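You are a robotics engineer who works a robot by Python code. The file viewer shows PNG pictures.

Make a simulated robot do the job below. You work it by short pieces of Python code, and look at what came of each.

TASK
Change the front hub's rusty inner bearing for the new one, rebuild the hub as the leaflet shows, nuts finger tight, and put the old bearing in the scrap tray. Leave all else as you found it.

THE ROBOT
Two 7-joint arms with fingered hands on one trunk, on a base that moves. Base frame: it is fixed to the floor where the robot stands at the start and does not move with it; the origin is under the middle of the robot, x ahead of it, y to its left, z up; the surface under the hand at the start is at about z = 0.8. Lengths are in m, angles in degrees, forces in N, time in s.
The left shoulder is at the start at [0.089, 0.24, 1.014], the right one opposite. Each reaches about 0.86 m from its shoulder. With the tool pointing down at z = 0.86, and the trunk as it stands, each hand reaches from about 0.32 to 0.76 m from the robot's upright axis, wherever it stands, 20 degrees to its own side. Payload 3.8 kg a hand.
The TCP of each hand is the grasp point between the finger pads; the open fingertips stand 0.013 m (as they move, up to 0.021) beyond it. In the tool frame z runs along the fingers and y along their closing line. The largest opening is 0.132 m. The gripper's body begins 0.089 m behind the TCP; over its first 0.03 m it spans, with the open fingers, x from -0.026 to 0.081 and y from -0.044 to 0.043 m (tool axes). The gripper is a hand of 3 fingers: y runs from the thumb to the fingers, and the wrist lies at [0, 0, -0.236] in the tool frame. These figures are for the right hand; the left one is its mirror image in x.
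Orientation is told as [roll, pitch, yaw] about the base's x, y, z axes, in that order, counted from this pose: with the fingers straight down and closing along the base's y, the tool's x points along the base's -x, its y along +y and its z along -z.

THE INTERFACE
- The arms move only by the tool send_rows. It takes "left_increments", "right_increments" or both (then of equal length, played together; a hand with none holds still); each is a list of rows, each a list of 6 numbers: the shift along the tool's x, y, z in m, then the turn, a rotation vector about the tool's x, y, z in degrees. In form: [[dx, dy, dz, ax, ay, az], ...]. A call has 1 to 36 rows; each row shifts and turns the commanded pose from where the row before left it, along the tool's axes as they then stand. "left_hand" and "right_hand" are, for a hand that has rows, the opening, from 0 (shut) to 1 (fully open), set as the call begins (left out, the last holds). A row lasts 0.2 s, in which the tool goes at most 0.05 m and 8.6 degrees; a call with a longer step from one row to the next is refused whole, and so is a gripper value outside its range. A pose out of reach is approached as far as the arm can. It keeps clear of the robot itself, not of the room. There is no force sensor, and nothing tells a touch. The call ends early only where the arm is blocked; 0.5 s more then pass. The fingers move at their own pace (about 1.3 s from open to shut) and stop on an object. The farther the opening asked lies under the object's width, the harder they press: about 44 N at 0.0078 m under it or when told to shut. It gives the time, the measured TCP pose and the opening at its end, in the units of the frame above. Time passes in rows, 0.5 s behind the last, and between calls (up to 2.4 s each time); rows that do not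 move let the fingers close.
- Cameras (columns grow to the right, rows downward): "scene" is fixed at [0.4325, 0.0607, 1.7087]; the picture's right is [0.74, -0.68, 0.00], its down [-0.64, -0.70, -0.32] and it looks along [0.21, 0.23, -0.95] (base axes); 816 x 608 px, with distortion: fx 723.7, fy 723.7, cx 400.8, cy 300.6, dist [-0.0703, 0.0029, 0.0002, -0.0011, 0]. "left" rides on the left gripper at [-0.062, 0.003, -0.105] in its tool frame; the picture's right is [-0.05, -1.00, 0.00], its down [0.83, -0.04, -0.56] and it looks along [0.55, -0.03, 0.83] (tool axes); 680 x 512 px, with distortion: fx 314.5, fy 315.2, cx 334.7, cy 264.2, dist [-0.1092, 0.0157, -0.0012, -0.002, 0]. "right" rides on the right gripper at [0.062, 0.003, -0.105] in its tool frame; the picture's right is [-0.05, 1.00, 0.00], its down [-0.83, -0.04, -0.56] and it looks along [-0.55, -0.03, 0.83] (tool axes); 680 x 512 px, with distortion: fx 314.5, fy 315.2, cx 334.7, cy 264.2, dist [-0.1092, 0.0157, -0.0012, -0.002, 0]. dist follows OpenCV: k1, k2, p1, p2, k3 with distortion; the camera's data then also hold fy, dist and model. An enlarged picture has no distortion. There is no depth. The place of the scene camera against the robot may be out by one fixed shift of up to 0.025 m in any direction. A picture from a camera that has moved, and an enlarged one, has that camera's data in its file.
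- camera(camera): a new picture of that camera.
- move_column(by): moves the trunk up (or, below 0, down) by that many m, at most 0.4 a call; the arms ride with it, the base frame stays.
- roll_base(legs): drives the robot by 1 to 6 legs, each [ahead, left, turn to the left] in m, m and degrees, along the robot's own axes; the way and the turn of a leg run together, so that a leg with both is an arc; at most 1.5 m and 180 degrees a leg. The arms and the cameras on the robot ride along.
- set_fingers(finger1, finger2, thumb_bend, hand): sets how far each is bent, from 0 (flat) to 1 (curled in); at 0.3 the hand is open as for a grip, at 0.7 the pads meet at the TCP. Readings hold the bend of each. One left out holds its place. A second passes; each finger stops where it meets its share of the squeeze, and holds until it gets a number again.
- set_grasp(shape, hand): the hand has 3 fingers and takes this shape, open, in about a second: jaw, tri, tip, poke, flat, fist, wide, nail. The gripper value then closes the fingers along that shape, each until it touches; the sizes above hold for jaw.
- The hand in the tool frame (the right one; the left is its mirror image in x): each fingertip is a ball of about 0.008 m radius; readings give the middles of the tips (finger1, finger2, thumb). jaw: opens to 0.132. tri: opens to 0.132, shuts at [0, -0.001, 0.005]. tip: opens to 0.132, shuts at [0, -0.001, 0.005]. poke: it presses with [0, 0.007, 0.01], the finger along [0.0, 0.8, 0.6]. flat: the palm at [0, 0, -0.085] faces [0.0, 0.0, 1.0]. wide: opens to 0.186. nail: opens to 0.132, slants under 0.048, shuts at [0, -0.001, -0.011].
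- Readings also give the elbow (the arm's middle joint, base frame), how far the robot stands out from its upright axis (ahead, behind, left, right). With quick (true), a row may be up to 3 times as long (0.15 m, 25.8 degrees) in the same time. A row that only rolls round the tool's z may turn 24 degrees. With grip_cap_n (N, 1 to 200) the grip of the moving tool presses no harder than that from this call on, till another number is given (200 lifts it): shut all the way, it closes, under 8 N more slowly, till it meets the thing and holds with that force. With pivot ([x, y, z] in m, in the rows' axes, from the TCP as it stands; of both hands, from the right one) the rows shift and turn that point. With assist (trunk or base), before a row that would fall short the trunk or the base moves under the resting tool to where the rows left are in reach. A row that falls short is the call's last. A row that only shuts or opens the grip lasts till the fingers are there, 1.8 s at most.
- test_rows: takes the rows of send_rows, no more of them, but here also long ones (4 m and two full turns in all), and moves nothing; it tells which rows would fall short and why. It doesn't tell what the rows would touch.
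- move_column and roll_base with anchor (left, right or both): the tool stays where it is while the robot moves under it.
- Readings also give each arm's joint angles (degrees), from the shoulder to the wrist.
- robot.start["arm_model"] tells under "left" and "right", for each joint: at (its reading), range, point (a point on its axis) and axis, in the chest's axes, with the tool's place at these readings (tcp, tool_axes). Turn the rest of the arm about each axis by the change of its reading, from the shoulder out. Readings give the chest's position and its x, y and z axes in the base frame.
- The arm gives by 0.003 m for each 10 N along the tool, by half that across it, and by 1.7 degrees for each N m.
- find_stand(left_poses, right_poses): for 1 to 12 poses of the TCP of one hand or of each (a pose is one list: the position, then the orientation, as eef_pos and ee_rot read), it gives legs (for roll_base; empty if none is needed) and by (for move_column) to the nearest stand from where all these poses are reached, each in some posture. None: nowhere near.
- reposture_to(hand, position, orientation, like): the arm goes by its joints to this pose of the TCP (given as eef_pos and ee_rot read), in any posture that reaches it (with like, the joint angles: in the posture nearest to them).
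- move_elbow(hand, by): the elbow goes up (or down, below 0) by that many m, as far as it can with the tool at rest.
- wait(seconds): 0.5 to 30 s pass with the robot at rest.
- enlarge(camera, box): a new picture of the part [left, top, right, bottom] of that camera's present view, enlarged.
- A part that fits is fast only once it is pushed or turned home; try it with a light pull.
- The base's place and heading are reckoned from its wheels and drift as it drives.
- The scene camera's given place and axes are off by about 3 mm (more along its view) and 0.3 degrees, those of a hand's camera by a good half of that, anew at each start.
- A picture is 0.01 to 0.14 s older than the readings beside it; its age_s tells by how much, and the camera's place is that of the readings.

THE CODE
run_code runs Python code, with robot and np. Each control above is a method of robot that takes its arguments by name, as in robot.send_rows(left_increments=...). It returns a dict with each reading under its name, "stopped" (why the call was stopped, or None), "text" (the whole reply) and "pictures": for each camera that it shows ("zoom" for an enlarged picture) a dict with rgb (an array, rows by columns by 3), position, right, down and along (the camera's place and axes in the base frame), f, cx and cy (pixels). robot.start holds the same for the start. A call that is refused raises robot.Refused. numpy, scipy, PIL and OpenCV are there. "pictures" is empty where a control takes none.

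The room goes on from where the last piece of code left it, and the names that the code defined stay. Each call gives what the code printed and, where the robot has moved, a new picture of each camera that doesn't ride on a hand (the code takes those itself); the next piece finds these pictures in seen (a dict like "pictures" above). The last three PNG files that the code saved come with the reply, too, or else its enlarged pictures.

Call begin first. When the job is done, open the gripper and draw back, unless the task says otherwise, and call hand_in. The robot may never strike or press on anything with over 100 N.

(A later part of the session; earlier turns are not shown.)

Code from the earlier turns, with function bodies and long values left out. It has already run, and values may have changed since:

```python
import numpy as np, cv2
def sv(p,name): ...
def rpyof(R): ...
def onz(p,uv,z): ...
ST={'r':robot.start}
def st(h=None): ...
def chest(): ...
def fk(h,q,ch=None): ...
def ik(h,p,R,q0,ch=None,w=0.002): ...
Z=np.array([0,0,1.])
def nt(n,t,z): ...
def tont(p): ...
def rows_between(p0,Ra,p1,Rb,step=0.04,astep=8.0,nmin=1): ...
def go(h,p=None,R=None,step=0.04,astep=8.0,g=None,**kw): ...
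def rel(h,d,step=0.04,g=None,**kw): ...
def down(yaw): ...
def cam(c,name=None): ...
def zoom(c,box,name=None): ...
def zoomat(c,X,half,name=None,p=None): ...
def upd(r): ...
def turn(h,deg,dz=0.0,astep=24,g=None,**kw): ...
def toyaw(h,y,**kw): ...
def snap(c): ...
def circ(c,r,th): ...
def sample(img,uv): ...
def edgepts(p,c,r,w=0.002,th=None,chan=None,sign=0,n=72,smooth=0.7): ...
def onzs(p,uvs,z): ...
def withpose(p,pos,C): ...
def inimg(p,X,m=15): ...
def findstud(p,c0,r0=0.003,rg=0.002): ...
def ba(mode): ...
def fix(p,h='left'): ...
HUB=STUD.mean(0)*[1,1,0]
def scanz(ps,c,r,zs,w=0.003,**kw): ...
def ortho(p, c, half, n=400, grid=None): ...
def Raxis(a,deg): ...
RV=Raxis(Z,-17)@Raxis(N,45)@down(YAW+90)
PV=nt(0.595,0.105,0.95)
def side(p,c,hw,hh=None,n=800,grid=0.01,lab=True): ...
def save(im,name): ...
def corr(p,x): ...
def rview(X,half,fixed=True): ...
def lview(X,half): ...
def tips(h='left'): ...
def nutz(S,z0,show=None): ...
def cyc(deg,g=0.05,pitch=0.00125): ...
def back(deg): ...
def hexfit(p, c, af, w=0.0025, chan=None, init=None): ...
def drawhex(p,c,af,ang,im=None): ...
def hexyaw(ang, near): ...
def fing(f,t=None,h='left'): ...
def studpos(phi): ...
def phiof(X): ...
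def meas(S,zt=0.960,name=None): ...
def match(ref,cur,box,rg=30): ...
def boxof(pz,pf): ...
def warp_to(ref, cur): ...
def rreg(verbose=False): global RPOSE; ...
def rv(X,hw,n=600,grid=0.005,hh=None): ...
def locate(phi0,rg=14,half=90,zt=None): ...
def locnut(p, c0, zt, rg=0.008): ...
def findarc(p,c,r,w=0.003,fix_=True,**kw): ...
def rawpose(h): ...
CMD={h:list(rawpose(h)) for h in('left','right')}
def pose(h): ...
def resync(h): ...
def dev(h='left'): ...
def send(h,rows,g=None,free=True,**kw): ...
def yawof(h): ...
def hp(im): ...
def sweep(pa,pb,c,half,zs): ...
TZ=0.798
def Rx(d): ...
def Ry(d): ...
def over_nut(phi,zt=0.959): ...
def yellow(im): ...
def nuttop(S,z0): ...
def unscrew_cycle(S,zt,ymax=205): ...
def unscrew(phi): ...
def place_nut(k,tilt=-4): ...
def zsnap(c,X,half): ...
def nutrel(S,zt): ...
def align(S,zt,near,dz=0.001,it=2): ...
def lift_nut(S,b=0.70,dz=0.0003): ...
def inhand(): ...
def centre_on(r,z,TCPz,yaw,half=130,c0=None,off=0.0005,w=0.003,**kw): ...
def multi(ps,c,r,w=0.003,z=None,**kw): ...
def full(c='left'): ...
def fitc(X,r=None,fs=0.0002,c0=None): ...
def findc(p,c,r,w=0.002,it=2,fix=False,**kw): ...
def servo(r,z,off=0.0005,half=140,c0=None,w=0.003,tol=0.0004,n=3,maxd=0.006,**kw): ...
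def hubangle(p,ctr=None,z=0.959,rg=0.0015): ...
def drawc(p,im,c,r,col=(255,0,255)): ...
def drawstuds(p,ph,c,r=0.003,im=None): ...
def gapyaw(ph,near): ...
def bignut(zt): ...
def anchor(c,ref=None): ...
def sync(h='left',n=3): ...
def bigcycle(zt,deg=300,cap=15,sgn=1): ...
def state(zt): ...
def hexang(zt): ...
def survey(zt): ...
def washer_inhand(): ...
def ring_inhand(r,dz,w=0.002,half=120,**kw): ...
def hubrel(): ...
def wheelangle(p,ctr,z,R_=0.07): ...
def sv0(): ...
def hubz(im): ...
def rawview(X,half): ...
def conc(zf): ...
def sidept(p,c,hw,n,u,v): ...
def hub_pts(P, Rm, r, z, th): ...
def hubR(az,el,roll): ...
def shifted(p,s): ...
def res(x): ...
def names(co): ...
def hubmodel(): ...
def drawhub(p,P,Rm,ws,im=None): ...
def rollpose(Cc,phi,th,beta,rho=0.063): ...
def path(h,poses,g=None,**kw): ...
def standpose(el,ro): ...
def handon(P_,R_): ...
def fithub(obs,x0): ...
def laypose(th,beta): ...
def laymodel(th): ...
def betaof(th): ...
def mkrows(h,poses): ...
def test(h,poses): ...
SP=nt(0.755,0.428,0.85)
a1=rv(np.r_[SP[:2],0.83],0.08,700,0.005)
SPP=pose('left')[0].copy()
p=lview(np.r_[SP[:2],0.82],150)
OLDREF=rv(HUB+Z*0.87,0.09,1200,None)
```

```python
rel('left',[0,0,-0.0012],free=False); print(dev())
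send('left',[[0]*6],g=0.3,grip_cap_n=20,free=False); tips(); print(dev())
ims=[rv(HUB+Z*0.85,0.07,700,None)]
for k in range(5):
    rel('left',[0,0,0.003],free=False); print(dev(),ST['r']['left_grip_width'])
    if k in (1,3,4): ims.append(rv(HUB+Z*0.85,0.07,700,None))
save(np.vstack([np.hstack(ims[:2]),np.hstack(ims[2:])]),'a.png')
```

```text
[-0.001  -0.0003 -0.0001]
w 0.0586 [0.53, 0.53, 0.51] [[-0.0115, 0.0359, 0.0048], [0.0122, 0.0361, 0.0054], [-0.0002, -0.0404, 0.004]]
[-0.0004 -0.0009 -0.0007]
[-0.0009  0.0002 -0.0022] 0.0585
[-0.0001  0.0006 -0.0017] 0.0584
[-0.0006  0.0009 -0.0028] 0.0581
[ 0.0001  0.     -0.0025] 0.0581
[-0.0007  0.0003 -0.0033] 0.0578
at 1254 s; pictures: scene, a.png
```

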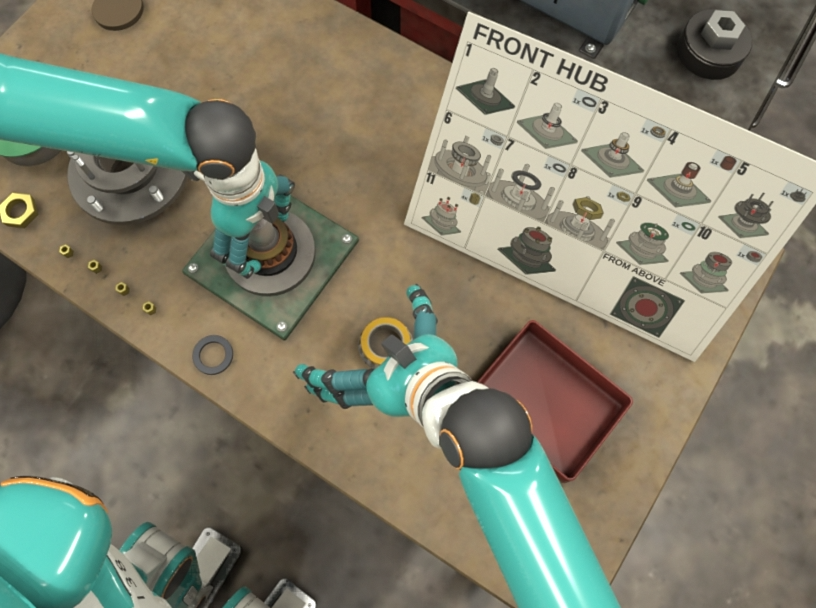

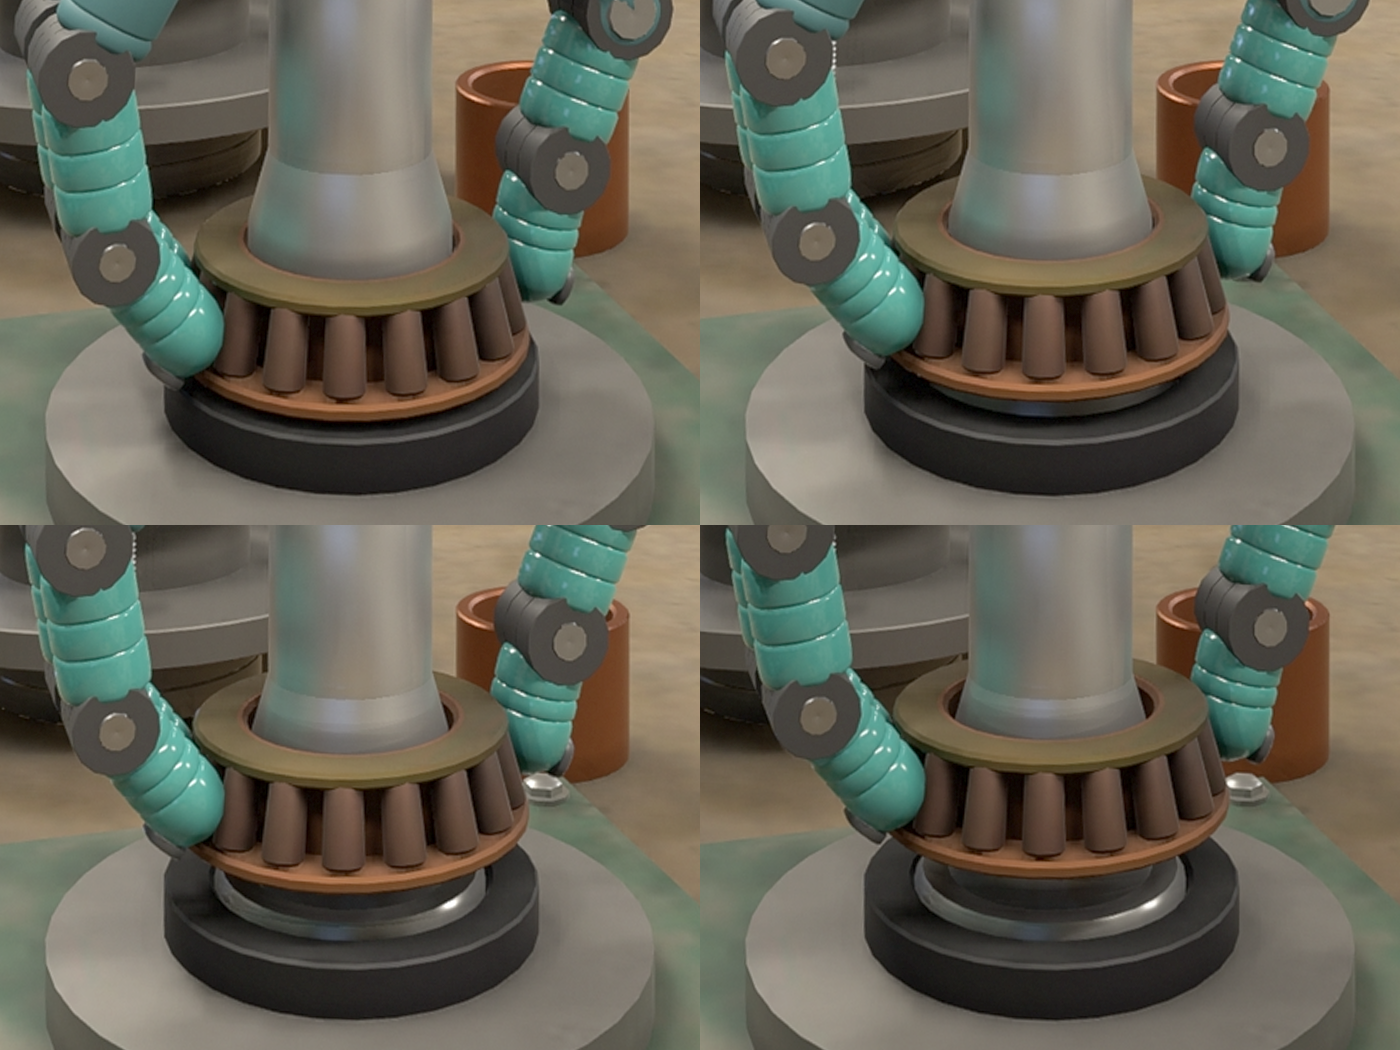

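```python
go('left',np.r_[HUB[:2],0.89],step=0.006,free=False); print(dev(),ST['r']['left_grip_width'])
a1=rv(HUB+Z*0.87,0.09,700,None)
go('left',np.r_[HUB[:2],0.98],step=0.015,free=False); print(dev(),ST['r']['left_grip_width'])
a2=rv(HUB+Z*0.96,0.09,700,0.005); save(np.hstack([a1,a2]),'a.png')
save(rv(HUB+Z*0.86,0.07,1000,0.005),'b.png')
print(PV,tont(PV),rpyof(RV),CMD['right'][0])
test('right',[(nt(0.58,-0.07,1.0),RV)])
```

```text
[ 0.0002 -0.0004 -0.0005] 0.0577
[ 0.0005  0.0017 -0.0003] 0.0576
[0.5484 0.2535 0.95  ] [0.595 0.105 0.95 ] [ -0.  -45.   87.8] [0.5503 0.254  0.9498]
every row is in reach
right fingertips at the last pose, as now bent (base frame): [[0.503, 0.078, 0.988], [0.504, 0.095, 1.005], [0.652, 0.08, 0.998]]
at 1257 s; pictures: scene, a.png, b.png
```

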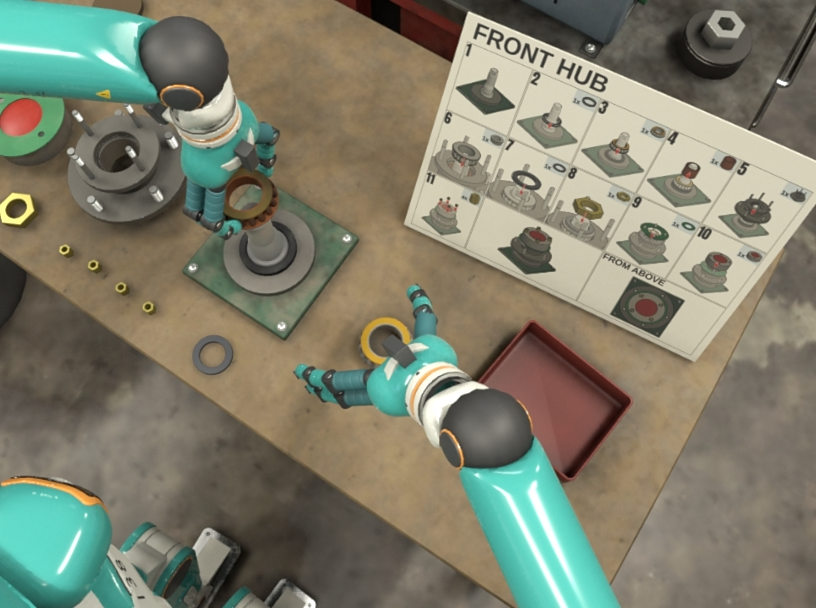

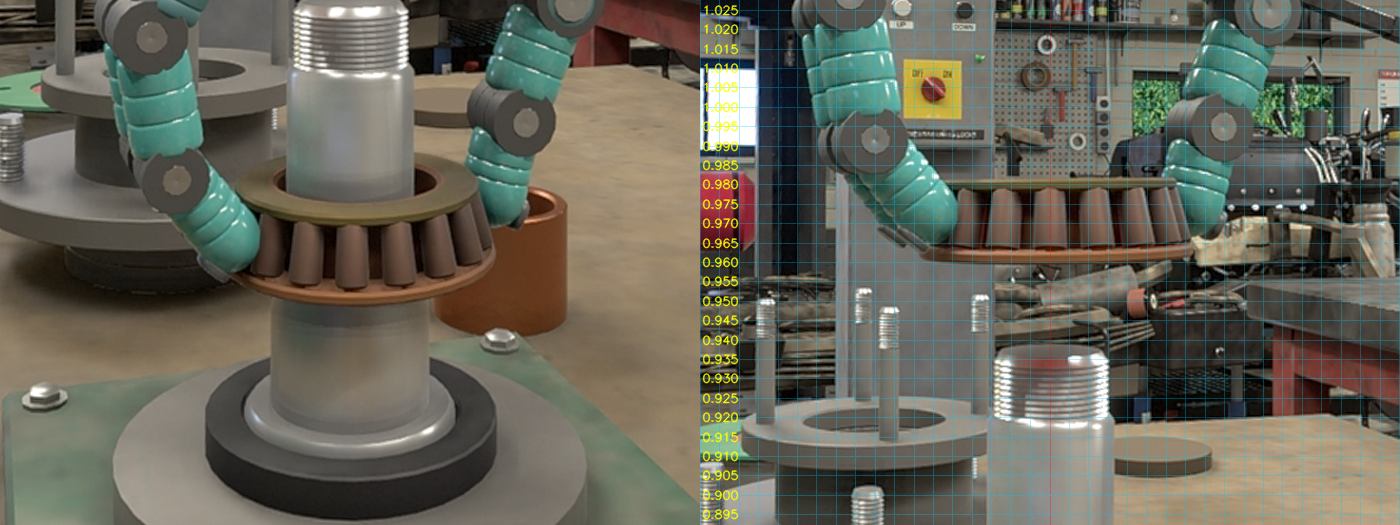

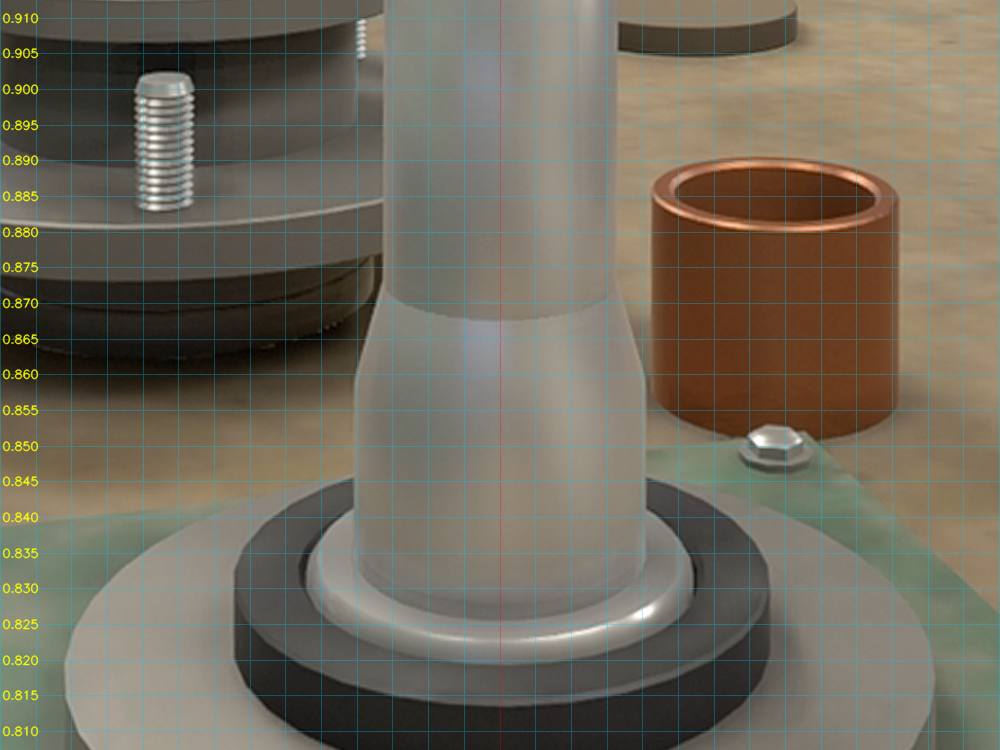

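```python
SEALREF=rv(HUB+Z*0.86,0.07,1000,None)
RPARK=pose('right'); ST['bad']=False
go('right',nt(0.58,-0.07,1.0),RV,step=0.03)
OLD=nt(0.512,0.16,TZ)
test('left',[(nt(0.56,0.22,0.98),down(60)),(np.r_[OLD[:2],0.88],down(15)),(np.r_[OLD[:2],0.815],down(15))])
go('left',nt(0.56,0.22,0.975),down(60),step=0.02); go('left',np.r_[OLD[:2],0.88],down(15),step=0.02); go('left',np.r_[OLD[:2],0.826],down(15),step=0.015); st('left'); print(ST['bad'],dev())
p=full('left'); sv(p,'a.png')
```

```text
every row is in reach
left fingertips at the last pose, as now bent (base frame): [[0.457, 0.324, 0.809], [0.434, 0.317, 0.809], [0.465, 0.247, 0.81]]
left [0.455  0.2854 0.8255] [-0.2, 0.0, 15.2] w 0.0576 q [100.2, 24.8, -100.7, 95.6, -89.3, 62.2, 0.8] t 1263.7
False [ 0.0006 -0.0001 -0.0004]
at 1264 s; pictures: scene, a.png
```

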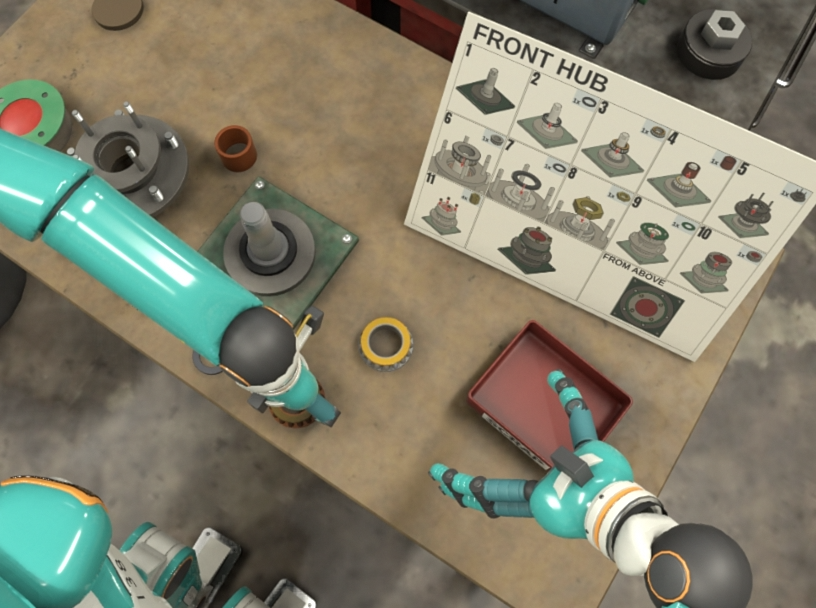

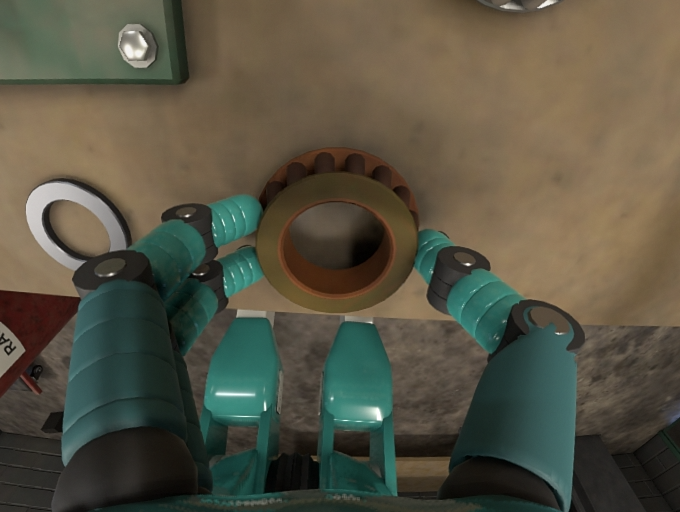

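```python
go('left',np.r_[OLD[:2],0.8163],step=0.003,free=False); print(dev())
send('left',[[0]*6],g=0.68,free=False); print(dev())
go('left',np.r_[OLD[:2],0.87],step=0.015)
NB=nt(0.628,0.096,0.818)
go('left',np.r_[NB[:2],0.875],down(15),step=0.02); sync('left'); st('left')
p=lview(NB,110)
c_,r_,e_=findarc(p,NB,0.031,0.008); print(c_,r_,e_); save(drawc(p,p['rgb'].copy(),c_,r_),'a.png')
```

```text
[-0.0004  0.0003  0.0008]
[-0.0009  0.0002 -0.0006]
left [0.5821 0.2526 0.8749] [0.1, -0.2, 15.2] w 0.0864 q [102.4, 10.0, -93.6, 55.3, -77.3, 73.5, -25.9] t 1270.8
[0.5832 0.2524 0.818 ] 0.031 0.001205291680850186
at 1271 s; pictures: scene, a.png
```

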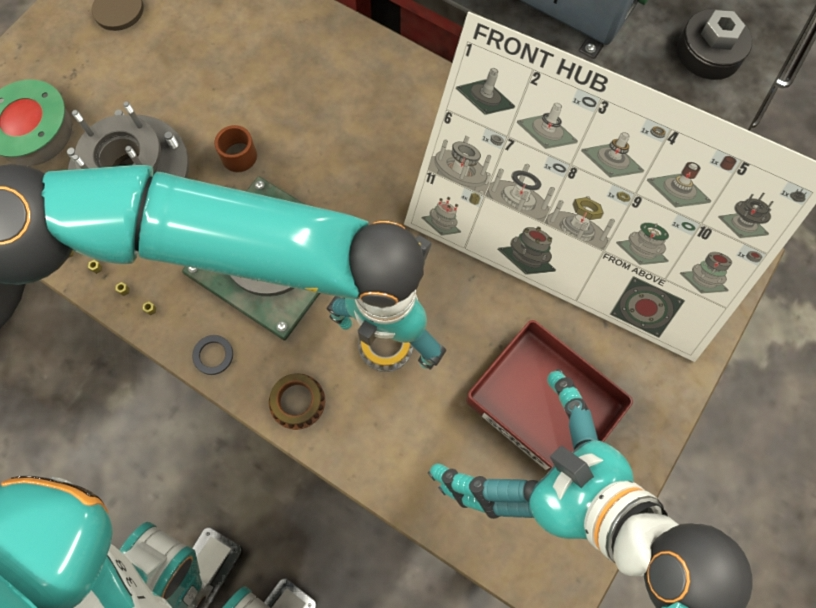

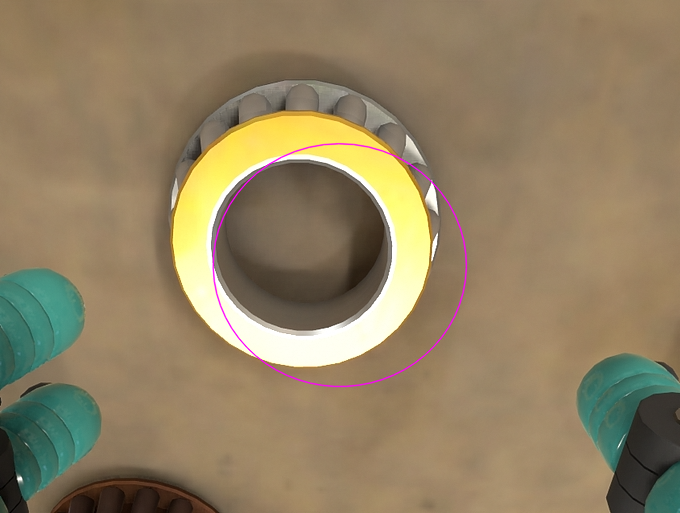

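```python
c0_=onz(p,(302,243),0.818)
c_,r_,e_=findarc(p,c0_,0.031,0.002,False); print(c_,r_,e_); c2_,r2_,e2_=findarc(p,c0_,0.0212,0.0012,False); print(c2_,r2_,e2_)
NB=c_.copy()
go('left',np.r_[NB[:2],0.84],down(15),step=0.012,g=0.7)
p=lview(NB,120); c_,r_,e_=findarc(p,NB,0.031,0.002,False); print(c_,r_,e_,c_-pose('left')[0]); save(drawc(p,p['rgb'].copy(),c_,r_),'a.png')
```

```text
[0.586  0.2629 0.818 ] 0.030865797948088667 3.7602256093807046e-05
[0.5874 0.2632 0.818 ] 0.02153593711615574 0.000140505268693511
[0.5862 0.2631 0.818 ] 0.030994935732730145 4.118542543864526e-05 [ 0.0003 -0.     -0.022 ]
at 1272 s; pictures: scene, a.png
```

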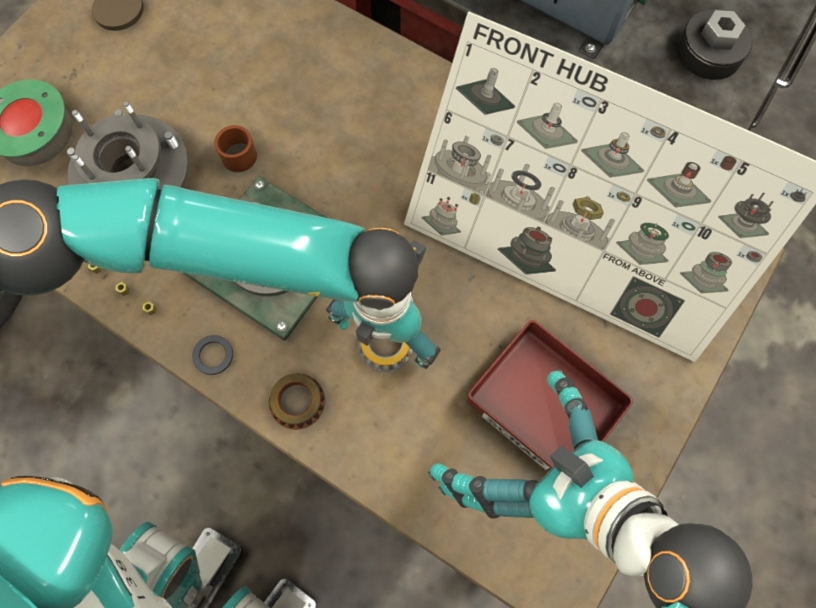

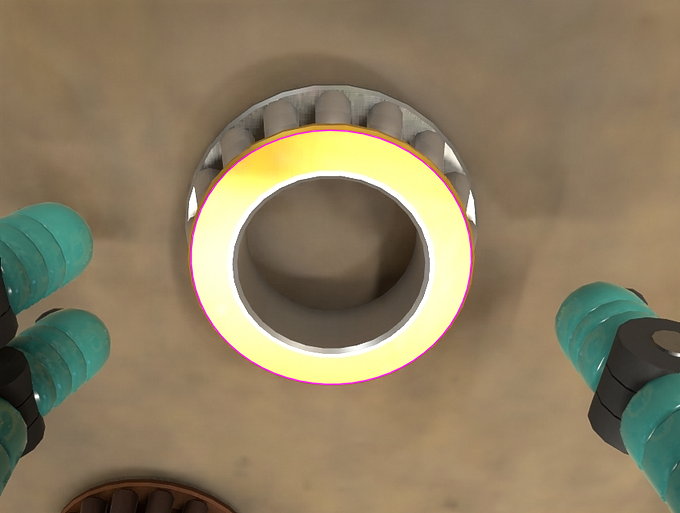

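```python
ST['bad']=False
go('left',np.r_[NB[:2],0.8175],down(15),step=0.008)
send('left',[[0]*6],g=0.3,grip_cap_n=20,free=False); tips(); print(dev())
rel('left',[0,0,0.024],step=0.008,free=False)
o,rr,e,im=ring_inhand(0.031,-0.0005); print(o,rr,e); save(im,'a.png')
go('left',np.r_[NB[:2],0.985],step=0.025)
go('left',np.r_[HUB[:2],0.985],down(90),step=0.022); sync('left')
go('right',RPARK[0],RPARK[1],step=0.03); st(); print(ST['bad'])
rreg(True)
o,rr,e,im=ring_inhand(0.031,-0.0005); print(o,rr,e); save(im,'b.png')
save(rv(HUB+Z*0.96,0.07,1000,0.005),'c.png')
```

```text
w 0.0572 [0.54, 0.54, 0.51] [[-0.0118, 0.0338, 0.0056], [0.012, 0.0347, 0.0054], [-0.0008, -0.0401, 0.0039]]
[-0.0004  0.0001  0.0006]
[ 0.0005 -0.0023 -0.0005] 0.03079540919995858 3.6402789105167976e-05
left [0.5584 0.4568 0.9846] [0.2, 0.2, 89.8] w 0.0573 q [110.3, 45.1, -98.5, 80.6, -68.8, 75.3, 38.1] t 1283.1
right [0.5497 0.253  0.95  ] [-0.1, -45.1, 87.9] w 0.1323 q [57.0, 62.6, -48.4, 112.0, 91.2, -51.0, -111.0] t 1283.1
False
[(array([-1.2324, -1.3424]), np.float32(0.9097316)), (array([-1.258 , -0.9525]), np.float32(0.72318494))]
[-0.0003 -0.0021 -0.0005] 0.03122604797716512 0.00014282618560610728
at 1283 s; pictures: scene, a.png, b.png, c.png
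```

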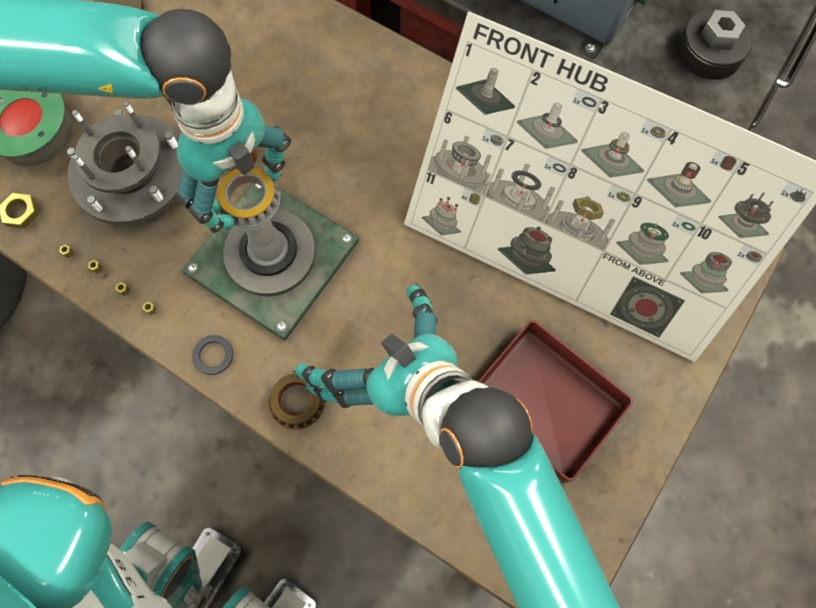

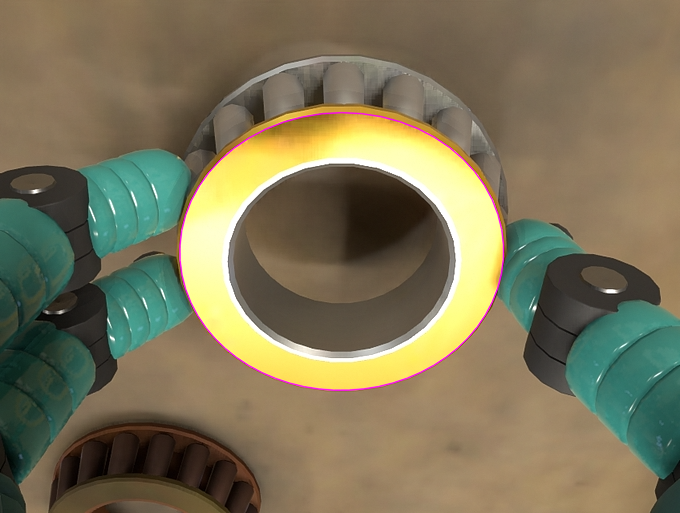

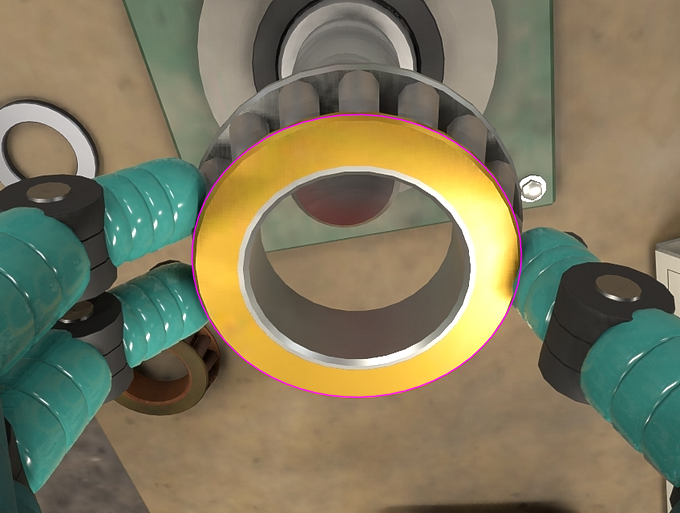

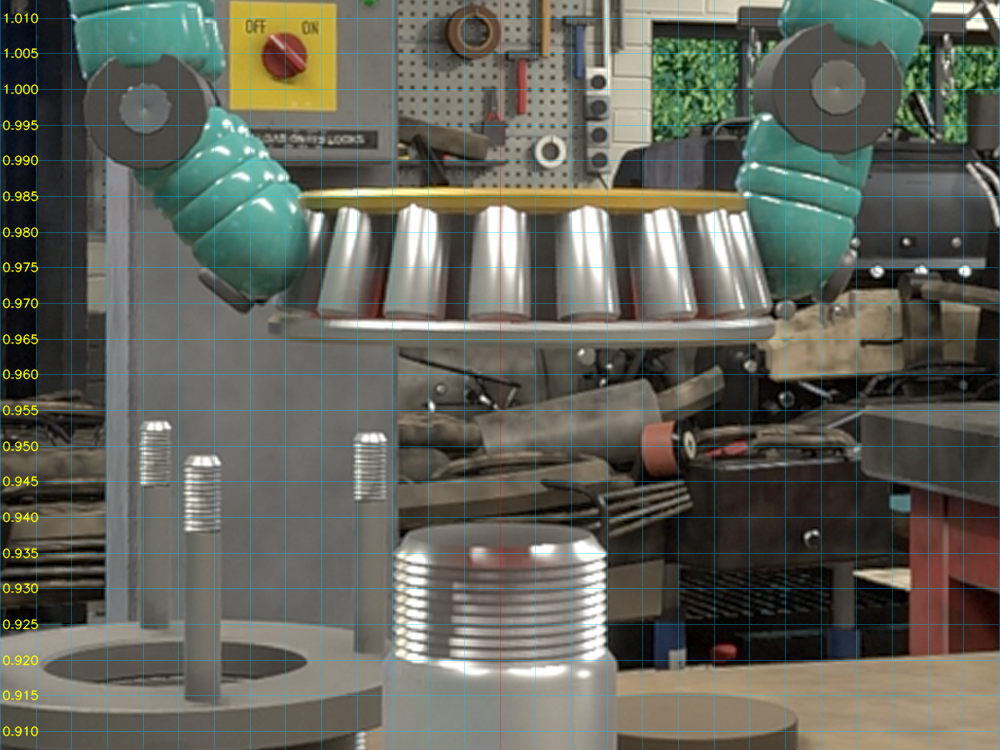

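```python
def concr(r,dz,w=0.002,half=130,**kw):
    tp,R=rawpose('left'); p=rawview(tp+Z*dz,half)
    cb,rb,eb=findarc(p,np.r_[(tp+R@OFFH)[:2],tp[2]+dz],r,w,False,**kw)
    cs,rs,es=findarc(p,np.r_[HUB[:2],0.9375],0.013,0.0025)
    im=drawc(p,drawc(p,p['rgb'].copy(),cs,rs),cb,rb); print('ring-spindle',(cb-cs)[:2].round(4),'r',round(rb,4),'e',round(eb,5),round(es,5)); return (cb-cs)*[1,1,0],im
OFFH=np.array([0,-0.0022,0])
R_=down(90); go('left',np.r_[HUB[:2],0.968]-R_@OFFH,R_,step=0.01)
a1=rv(HUB+Z*0.945,0.06,680,0.005)
go('left',np.r_[HUB[:2],0.937]-R_@OFFH,R_,step=0.01); print(dev())
d_,im=concr(0.031,0.0005); save(np.hstack([a1,im[:510]]),'a.png')
```

```text
[0.0008 0.0005 0.0018]
ring-spindle [0.001  0.0001] r 0.0313 e 0.00013 4e-05
at 1285 s; pictures: scene, a.png
```

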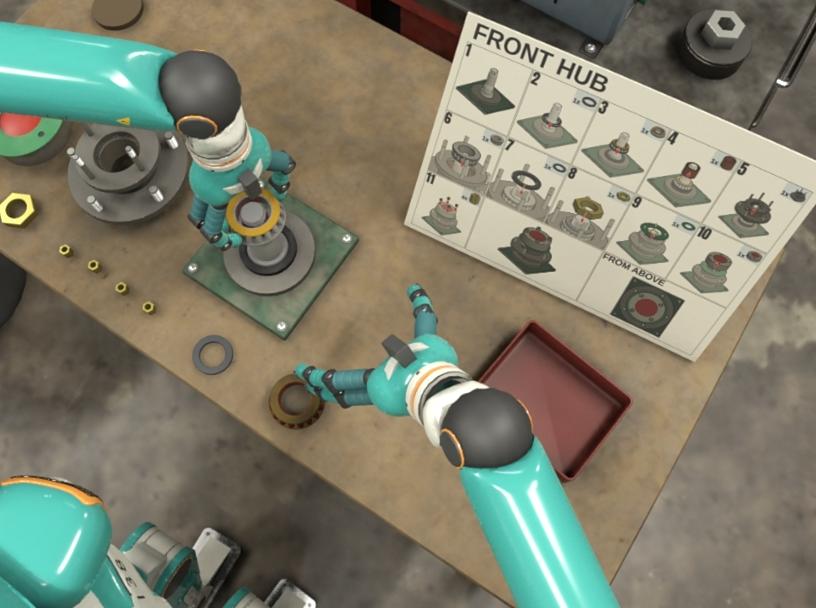

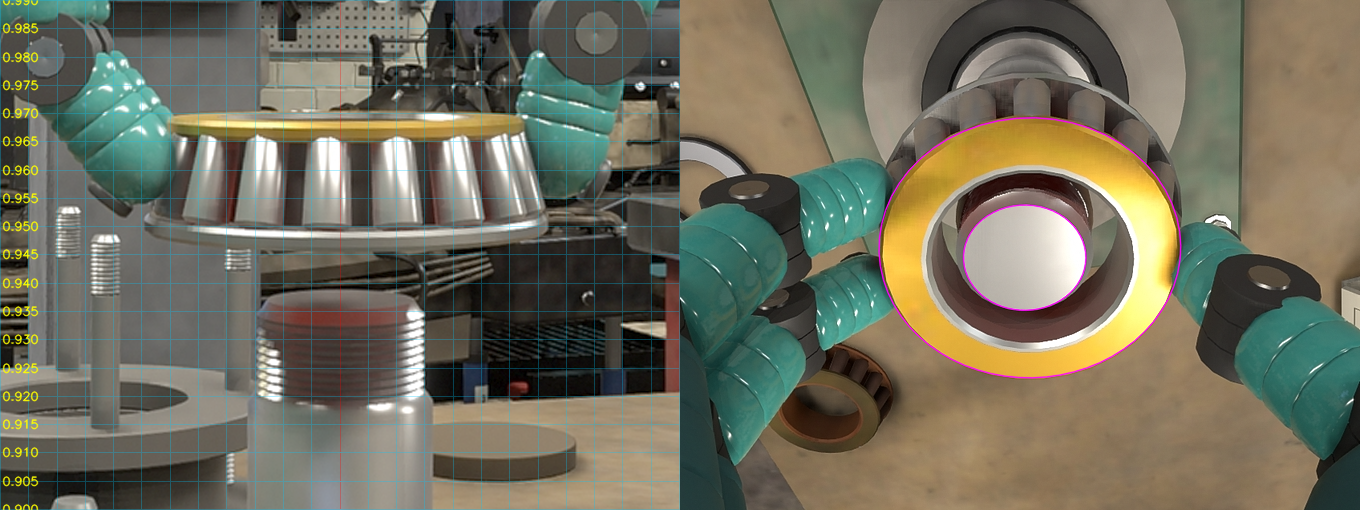

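```python
rel('left',-d_+[0,0,-0.002],free=False)
XY=pose('left')[0][:2].copy()
go('left',np.r_[XY,0.892],step=0.012,free=False); print(dev())
a1=rv(HUB+Z*0.87,0.06,680,0.005)
for z_ in (0.882,0.874,0.867,0.861,0.857,0.854):
    go('left',np.r_[XY,z_],step=0.004,free=False); print(z_,dev(),ST['r']['left_grip_width'])
    if dev()[2]>0.005: break
a2=rv(HUB+Z*0.87,0.06,680,0.005); save(np.hstack([a1,a2]),'a.png')
```

```text
[ 0.0003 -0.0008  0.0001]
0.882 [ 0.0008 -0.0002  0.0006] 0.0568
0.874 [-0.0001 -0.0011  0.0011] 0.0568
0.867 [ 0.0014 -0.      0.0011] 0.0568
0.861 [0.0017 0.001  0.0007] 0.0567
0.857 [-0.0003 -0.0005  0.0011] 0.0567
0.854 [-0.0004 -0.0001  0.0001] 0.0567
at 1291 s; pictures: scene, a.png
```

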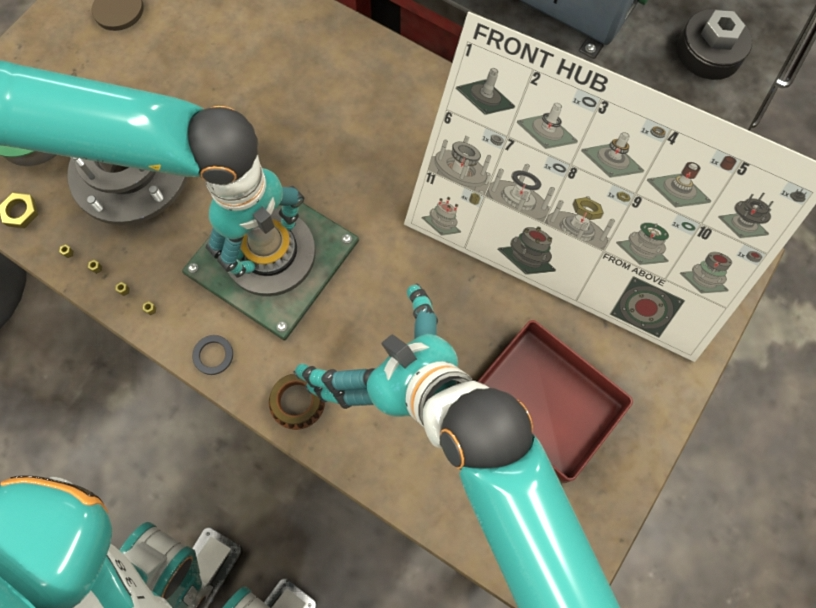

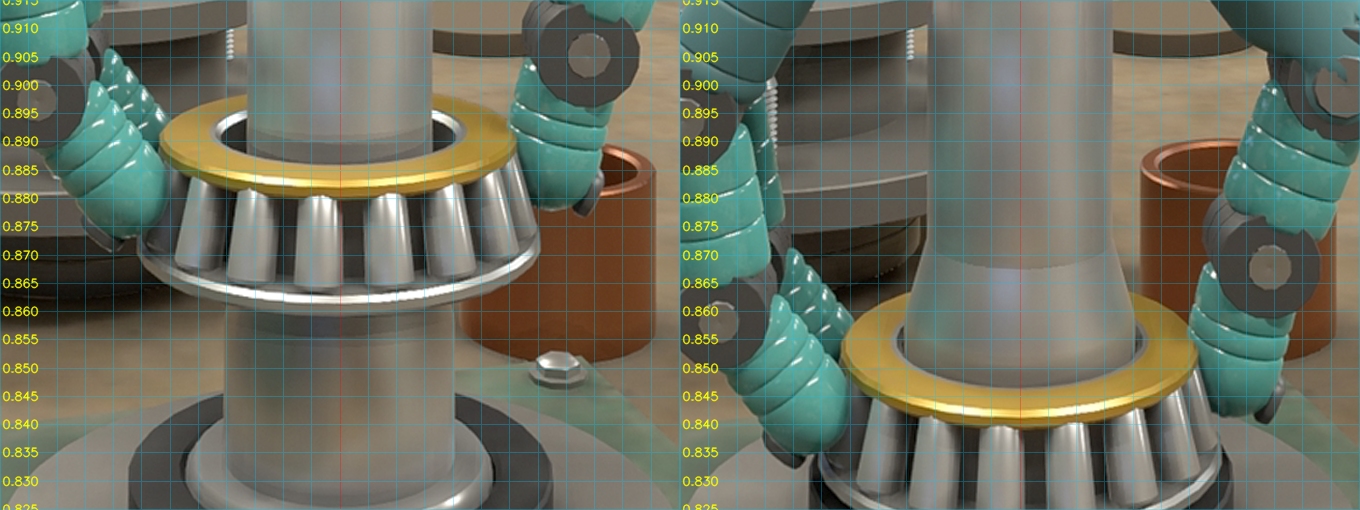

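```python
for z_ in (0.851,0.848):
    go('left',np.r_[XY,z_],step=0.002,free=False); print(z_,dev(),rawpose('left')[0])
go('left',np.r_[XY,0.8535],step=0.003,free=False)
send('left',[[0]*6],g=0.68,free=False)
go('left',np.r_[XY,0.90],step=0.012); go('left',np.r_[XY,0.985],step=0.03)
im=rv(HUB+Z*0.87,0.09,1200,None)
save(np.vstack([np.hstack([OLDREF[450:,250:950],im[450:,250:950]]),np.hstack([im[450:,250:600],OLDREF[450:,600:950],OLDREF[450:,250:600],im[450:,600:950]])]),'a.png')
```

```text
0.851 [-0.0003 -0.0001  0.0027] [0.5528 0.4568 0.8537]
0.848 [0.0017 0.0008 0.007 ] [0.5548 0.4577 0.855 ]
at 1297 s; pictures: scene, a.png
```

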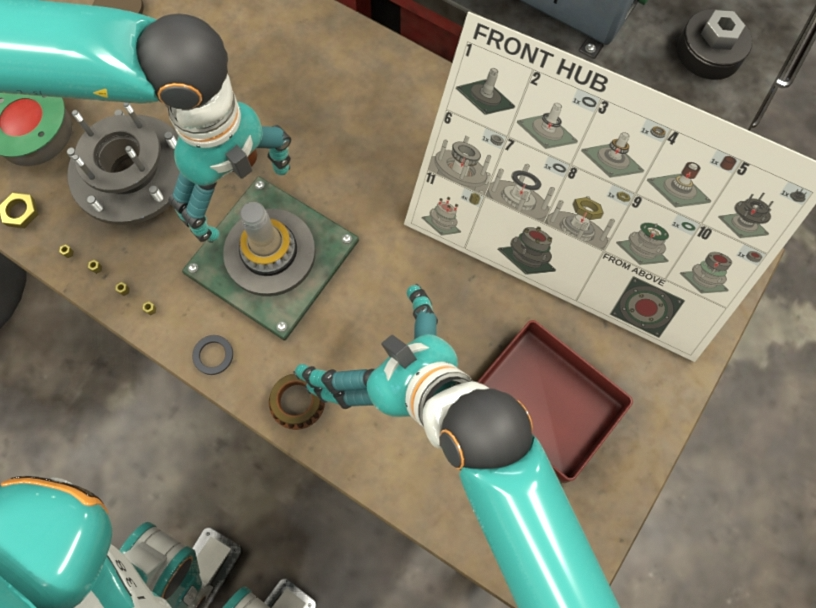

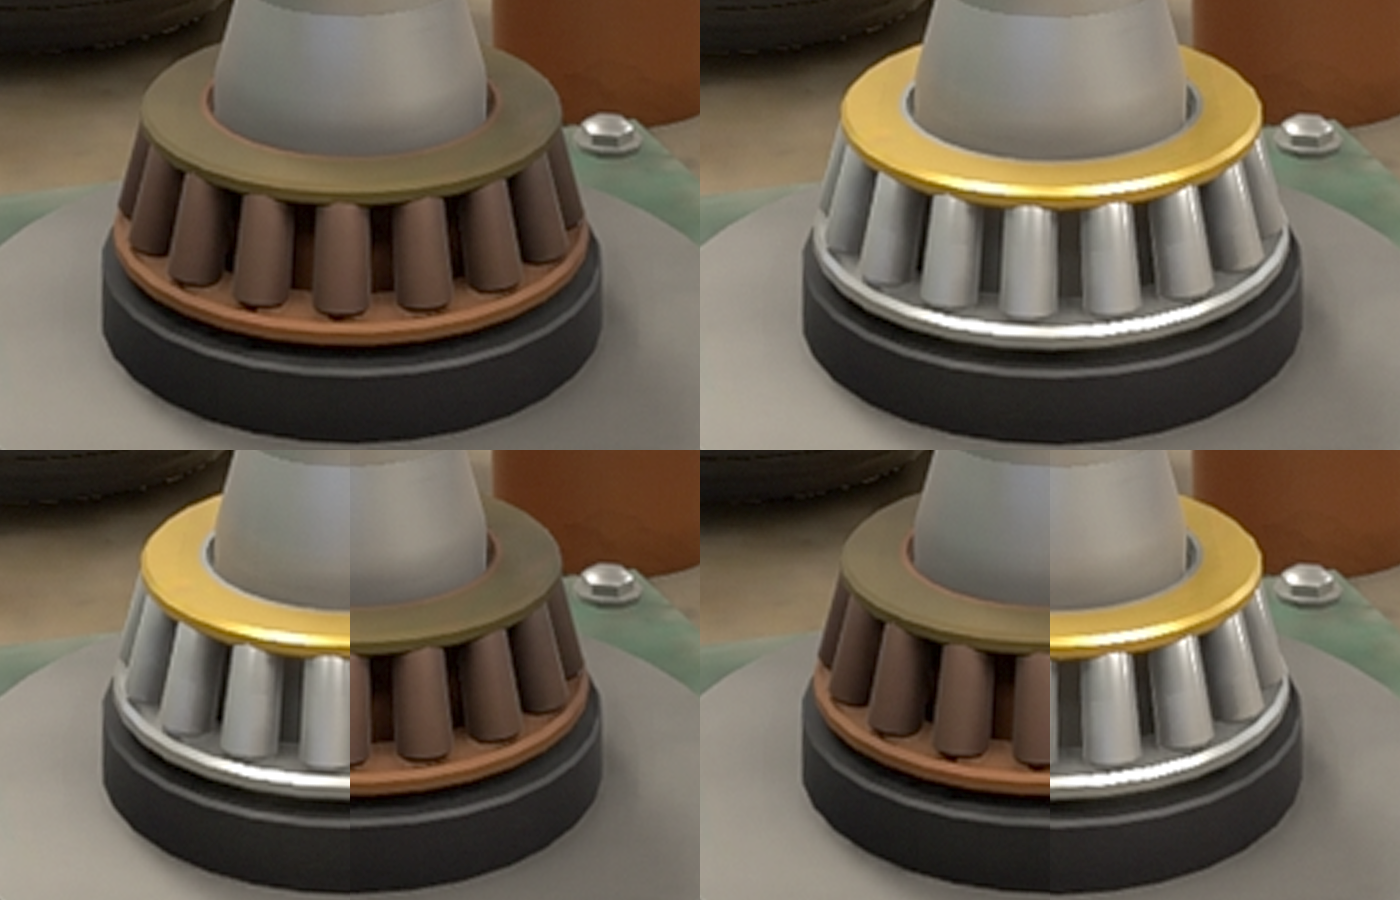

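```python
ST['bad']=False
go('left',np.r_[SPP[:2],0.98],down(140),step=0.025,g=0.56); go('left',np.r_[SPP[:2],0.875],down(140),step=0.025); sync('left')
p=lview(np.r_[SPP[:2],0.84],130); c_,r_,e_=findarc(p,np.r_[SPP[:2],0.84],0.0205,0.002,False); print(c_,r_,e_,SPP); save(drawc(p,p['rgb'].copy(),c_,r_),'a.png')
assert e_<0.0005 and np.linalg.norm((c_-SPP)[:2])<0.004
go('left',np.r_[c_[:2],0.8285],down(140),step=0.012)
send('left',[[0]*6],g=0.2,grip_cap_n=25,free=False); tips(); print(dev())
rel('left',[0,0,0.024],step=0.008,free=False)
go('left',np.r_[c_[:2],0.992],step=0.025)
go('left',np.r_[HUB[:2],0.99],down(90),step=0.022); sync('left'); print(ST['bad'])
o,rr,e,im=ring_inhand(0.0205,-0.0115); print(o,rr,e); save(im,'b.png')
save(rv(HUB+Z*0.965,0.07,900,0.005),'c.png')
```

```text
[0.6196 0.6071 0.84  ] 0.021658928195131655 3.6314911716357756e-05 [0.6206 0.6067 0.798 ]
w 0.0425 [0.57, 0.57, 0.57] [[-0.0116, 0.0291, 0.0052], [0.0118, 0.0286, 0.0045], [0.0011, -0.0298, 0.004]]
[ 0.0008 -0.0005  0.0001]
False
[ 0.      0.0014 -0.0115] 0.020694470078372367 5.752890490657615e-05
at 1311 s; pictures: scene, a.png, b.png, c.png
```

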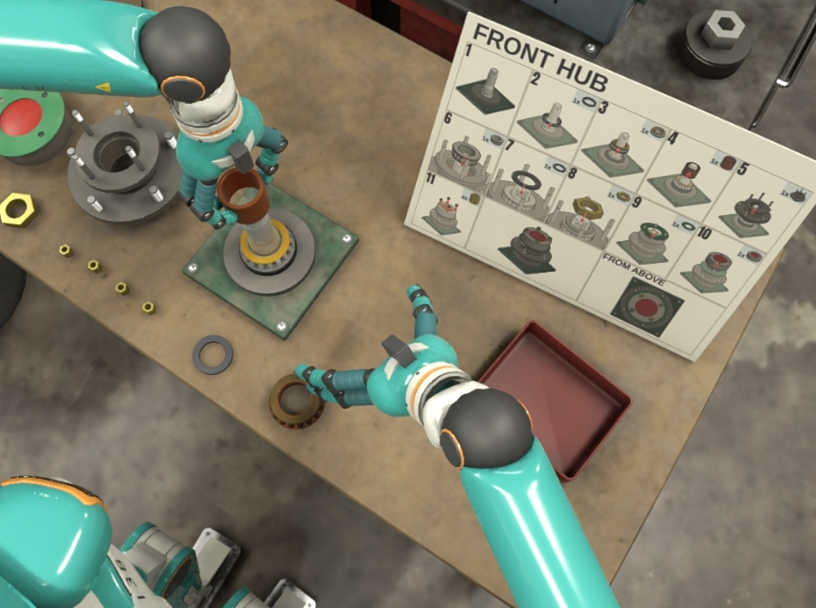

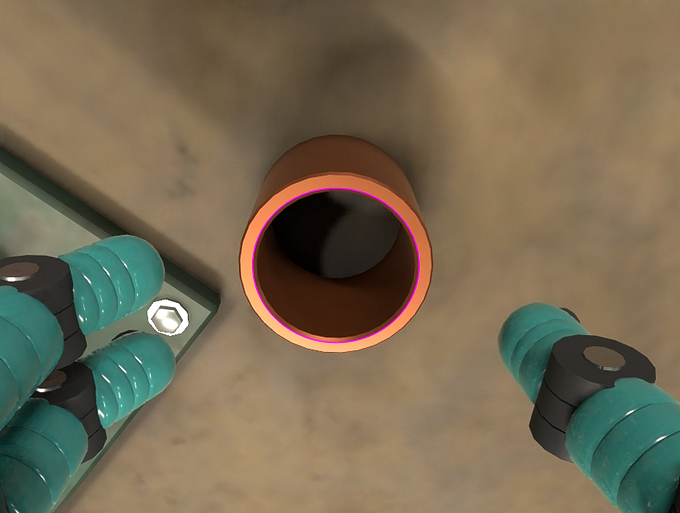

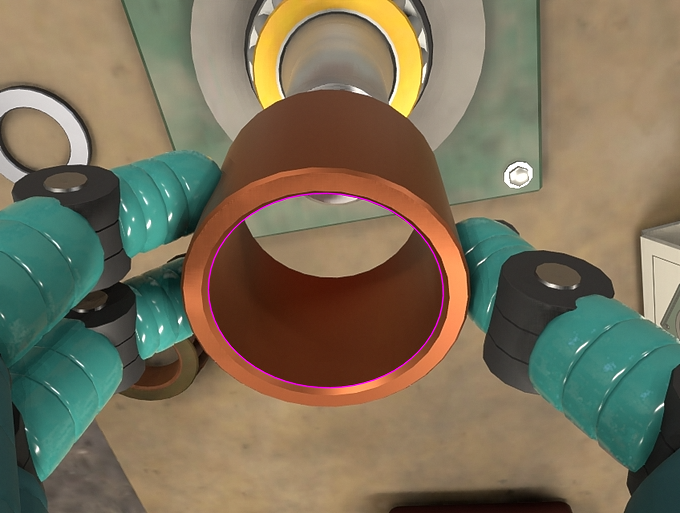

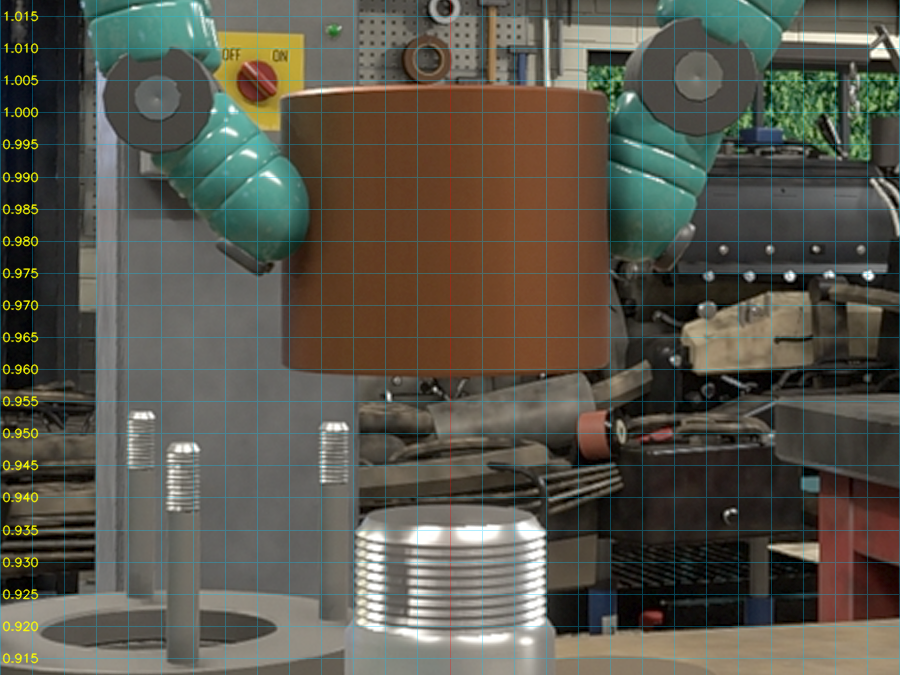

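```python
OFFH=np.array([0,0.001,0]); R_=down(90)
go('left',np.r_[HUB[:2],0.972]-R_@OFFH,R_,step=0.01)
go('left',np.r_[HUB[:2],0.926]-R_@OFFH,R_,step=0.01); print(dev())
d_,im=concr(0.0207,0.0125,0.0008); save(im,'a.png')
assert np.linalg.norm(d_)<0.003
rel('left',-d_+[0,0,-0.003],free=False); XY=pose('left')[0][:2].copy()
for z_ in (0.905,0.896,0.890,0.886,0.883,0.880):
    go('left',np.r_[XY,z_],step=0.005,free=False); print(z_,dev(),ST['r']['left_grip_width'])
    if dev()[2]>0.004: break
save(rv(HUB+Z*0.87,0.09,1200,0.005),'b.png')
```

```text
[ 0.0008  0.0004 -0.0009]
ring-spindle [0.0002 0.0006] r 0.0207 e 0.00012 0.00019
0.905 [ 0.0008 -0.0013 -0.0002] 0.042
0.896 [ 0.0005  0.0001 -0.0001] 0.042
0.89 [ 0.0007 -0.     -0.001 ] 0.042
0.886 [ 0.     -0.0004  0.0001] 0.042
0.883 [-0.0001 -0.0006  0.0019] 0.0426
0.88 [-0.0002 -0.0007  0.0044] 0.0428
at 1317 s; pictures: scene, a.png, b.png
```

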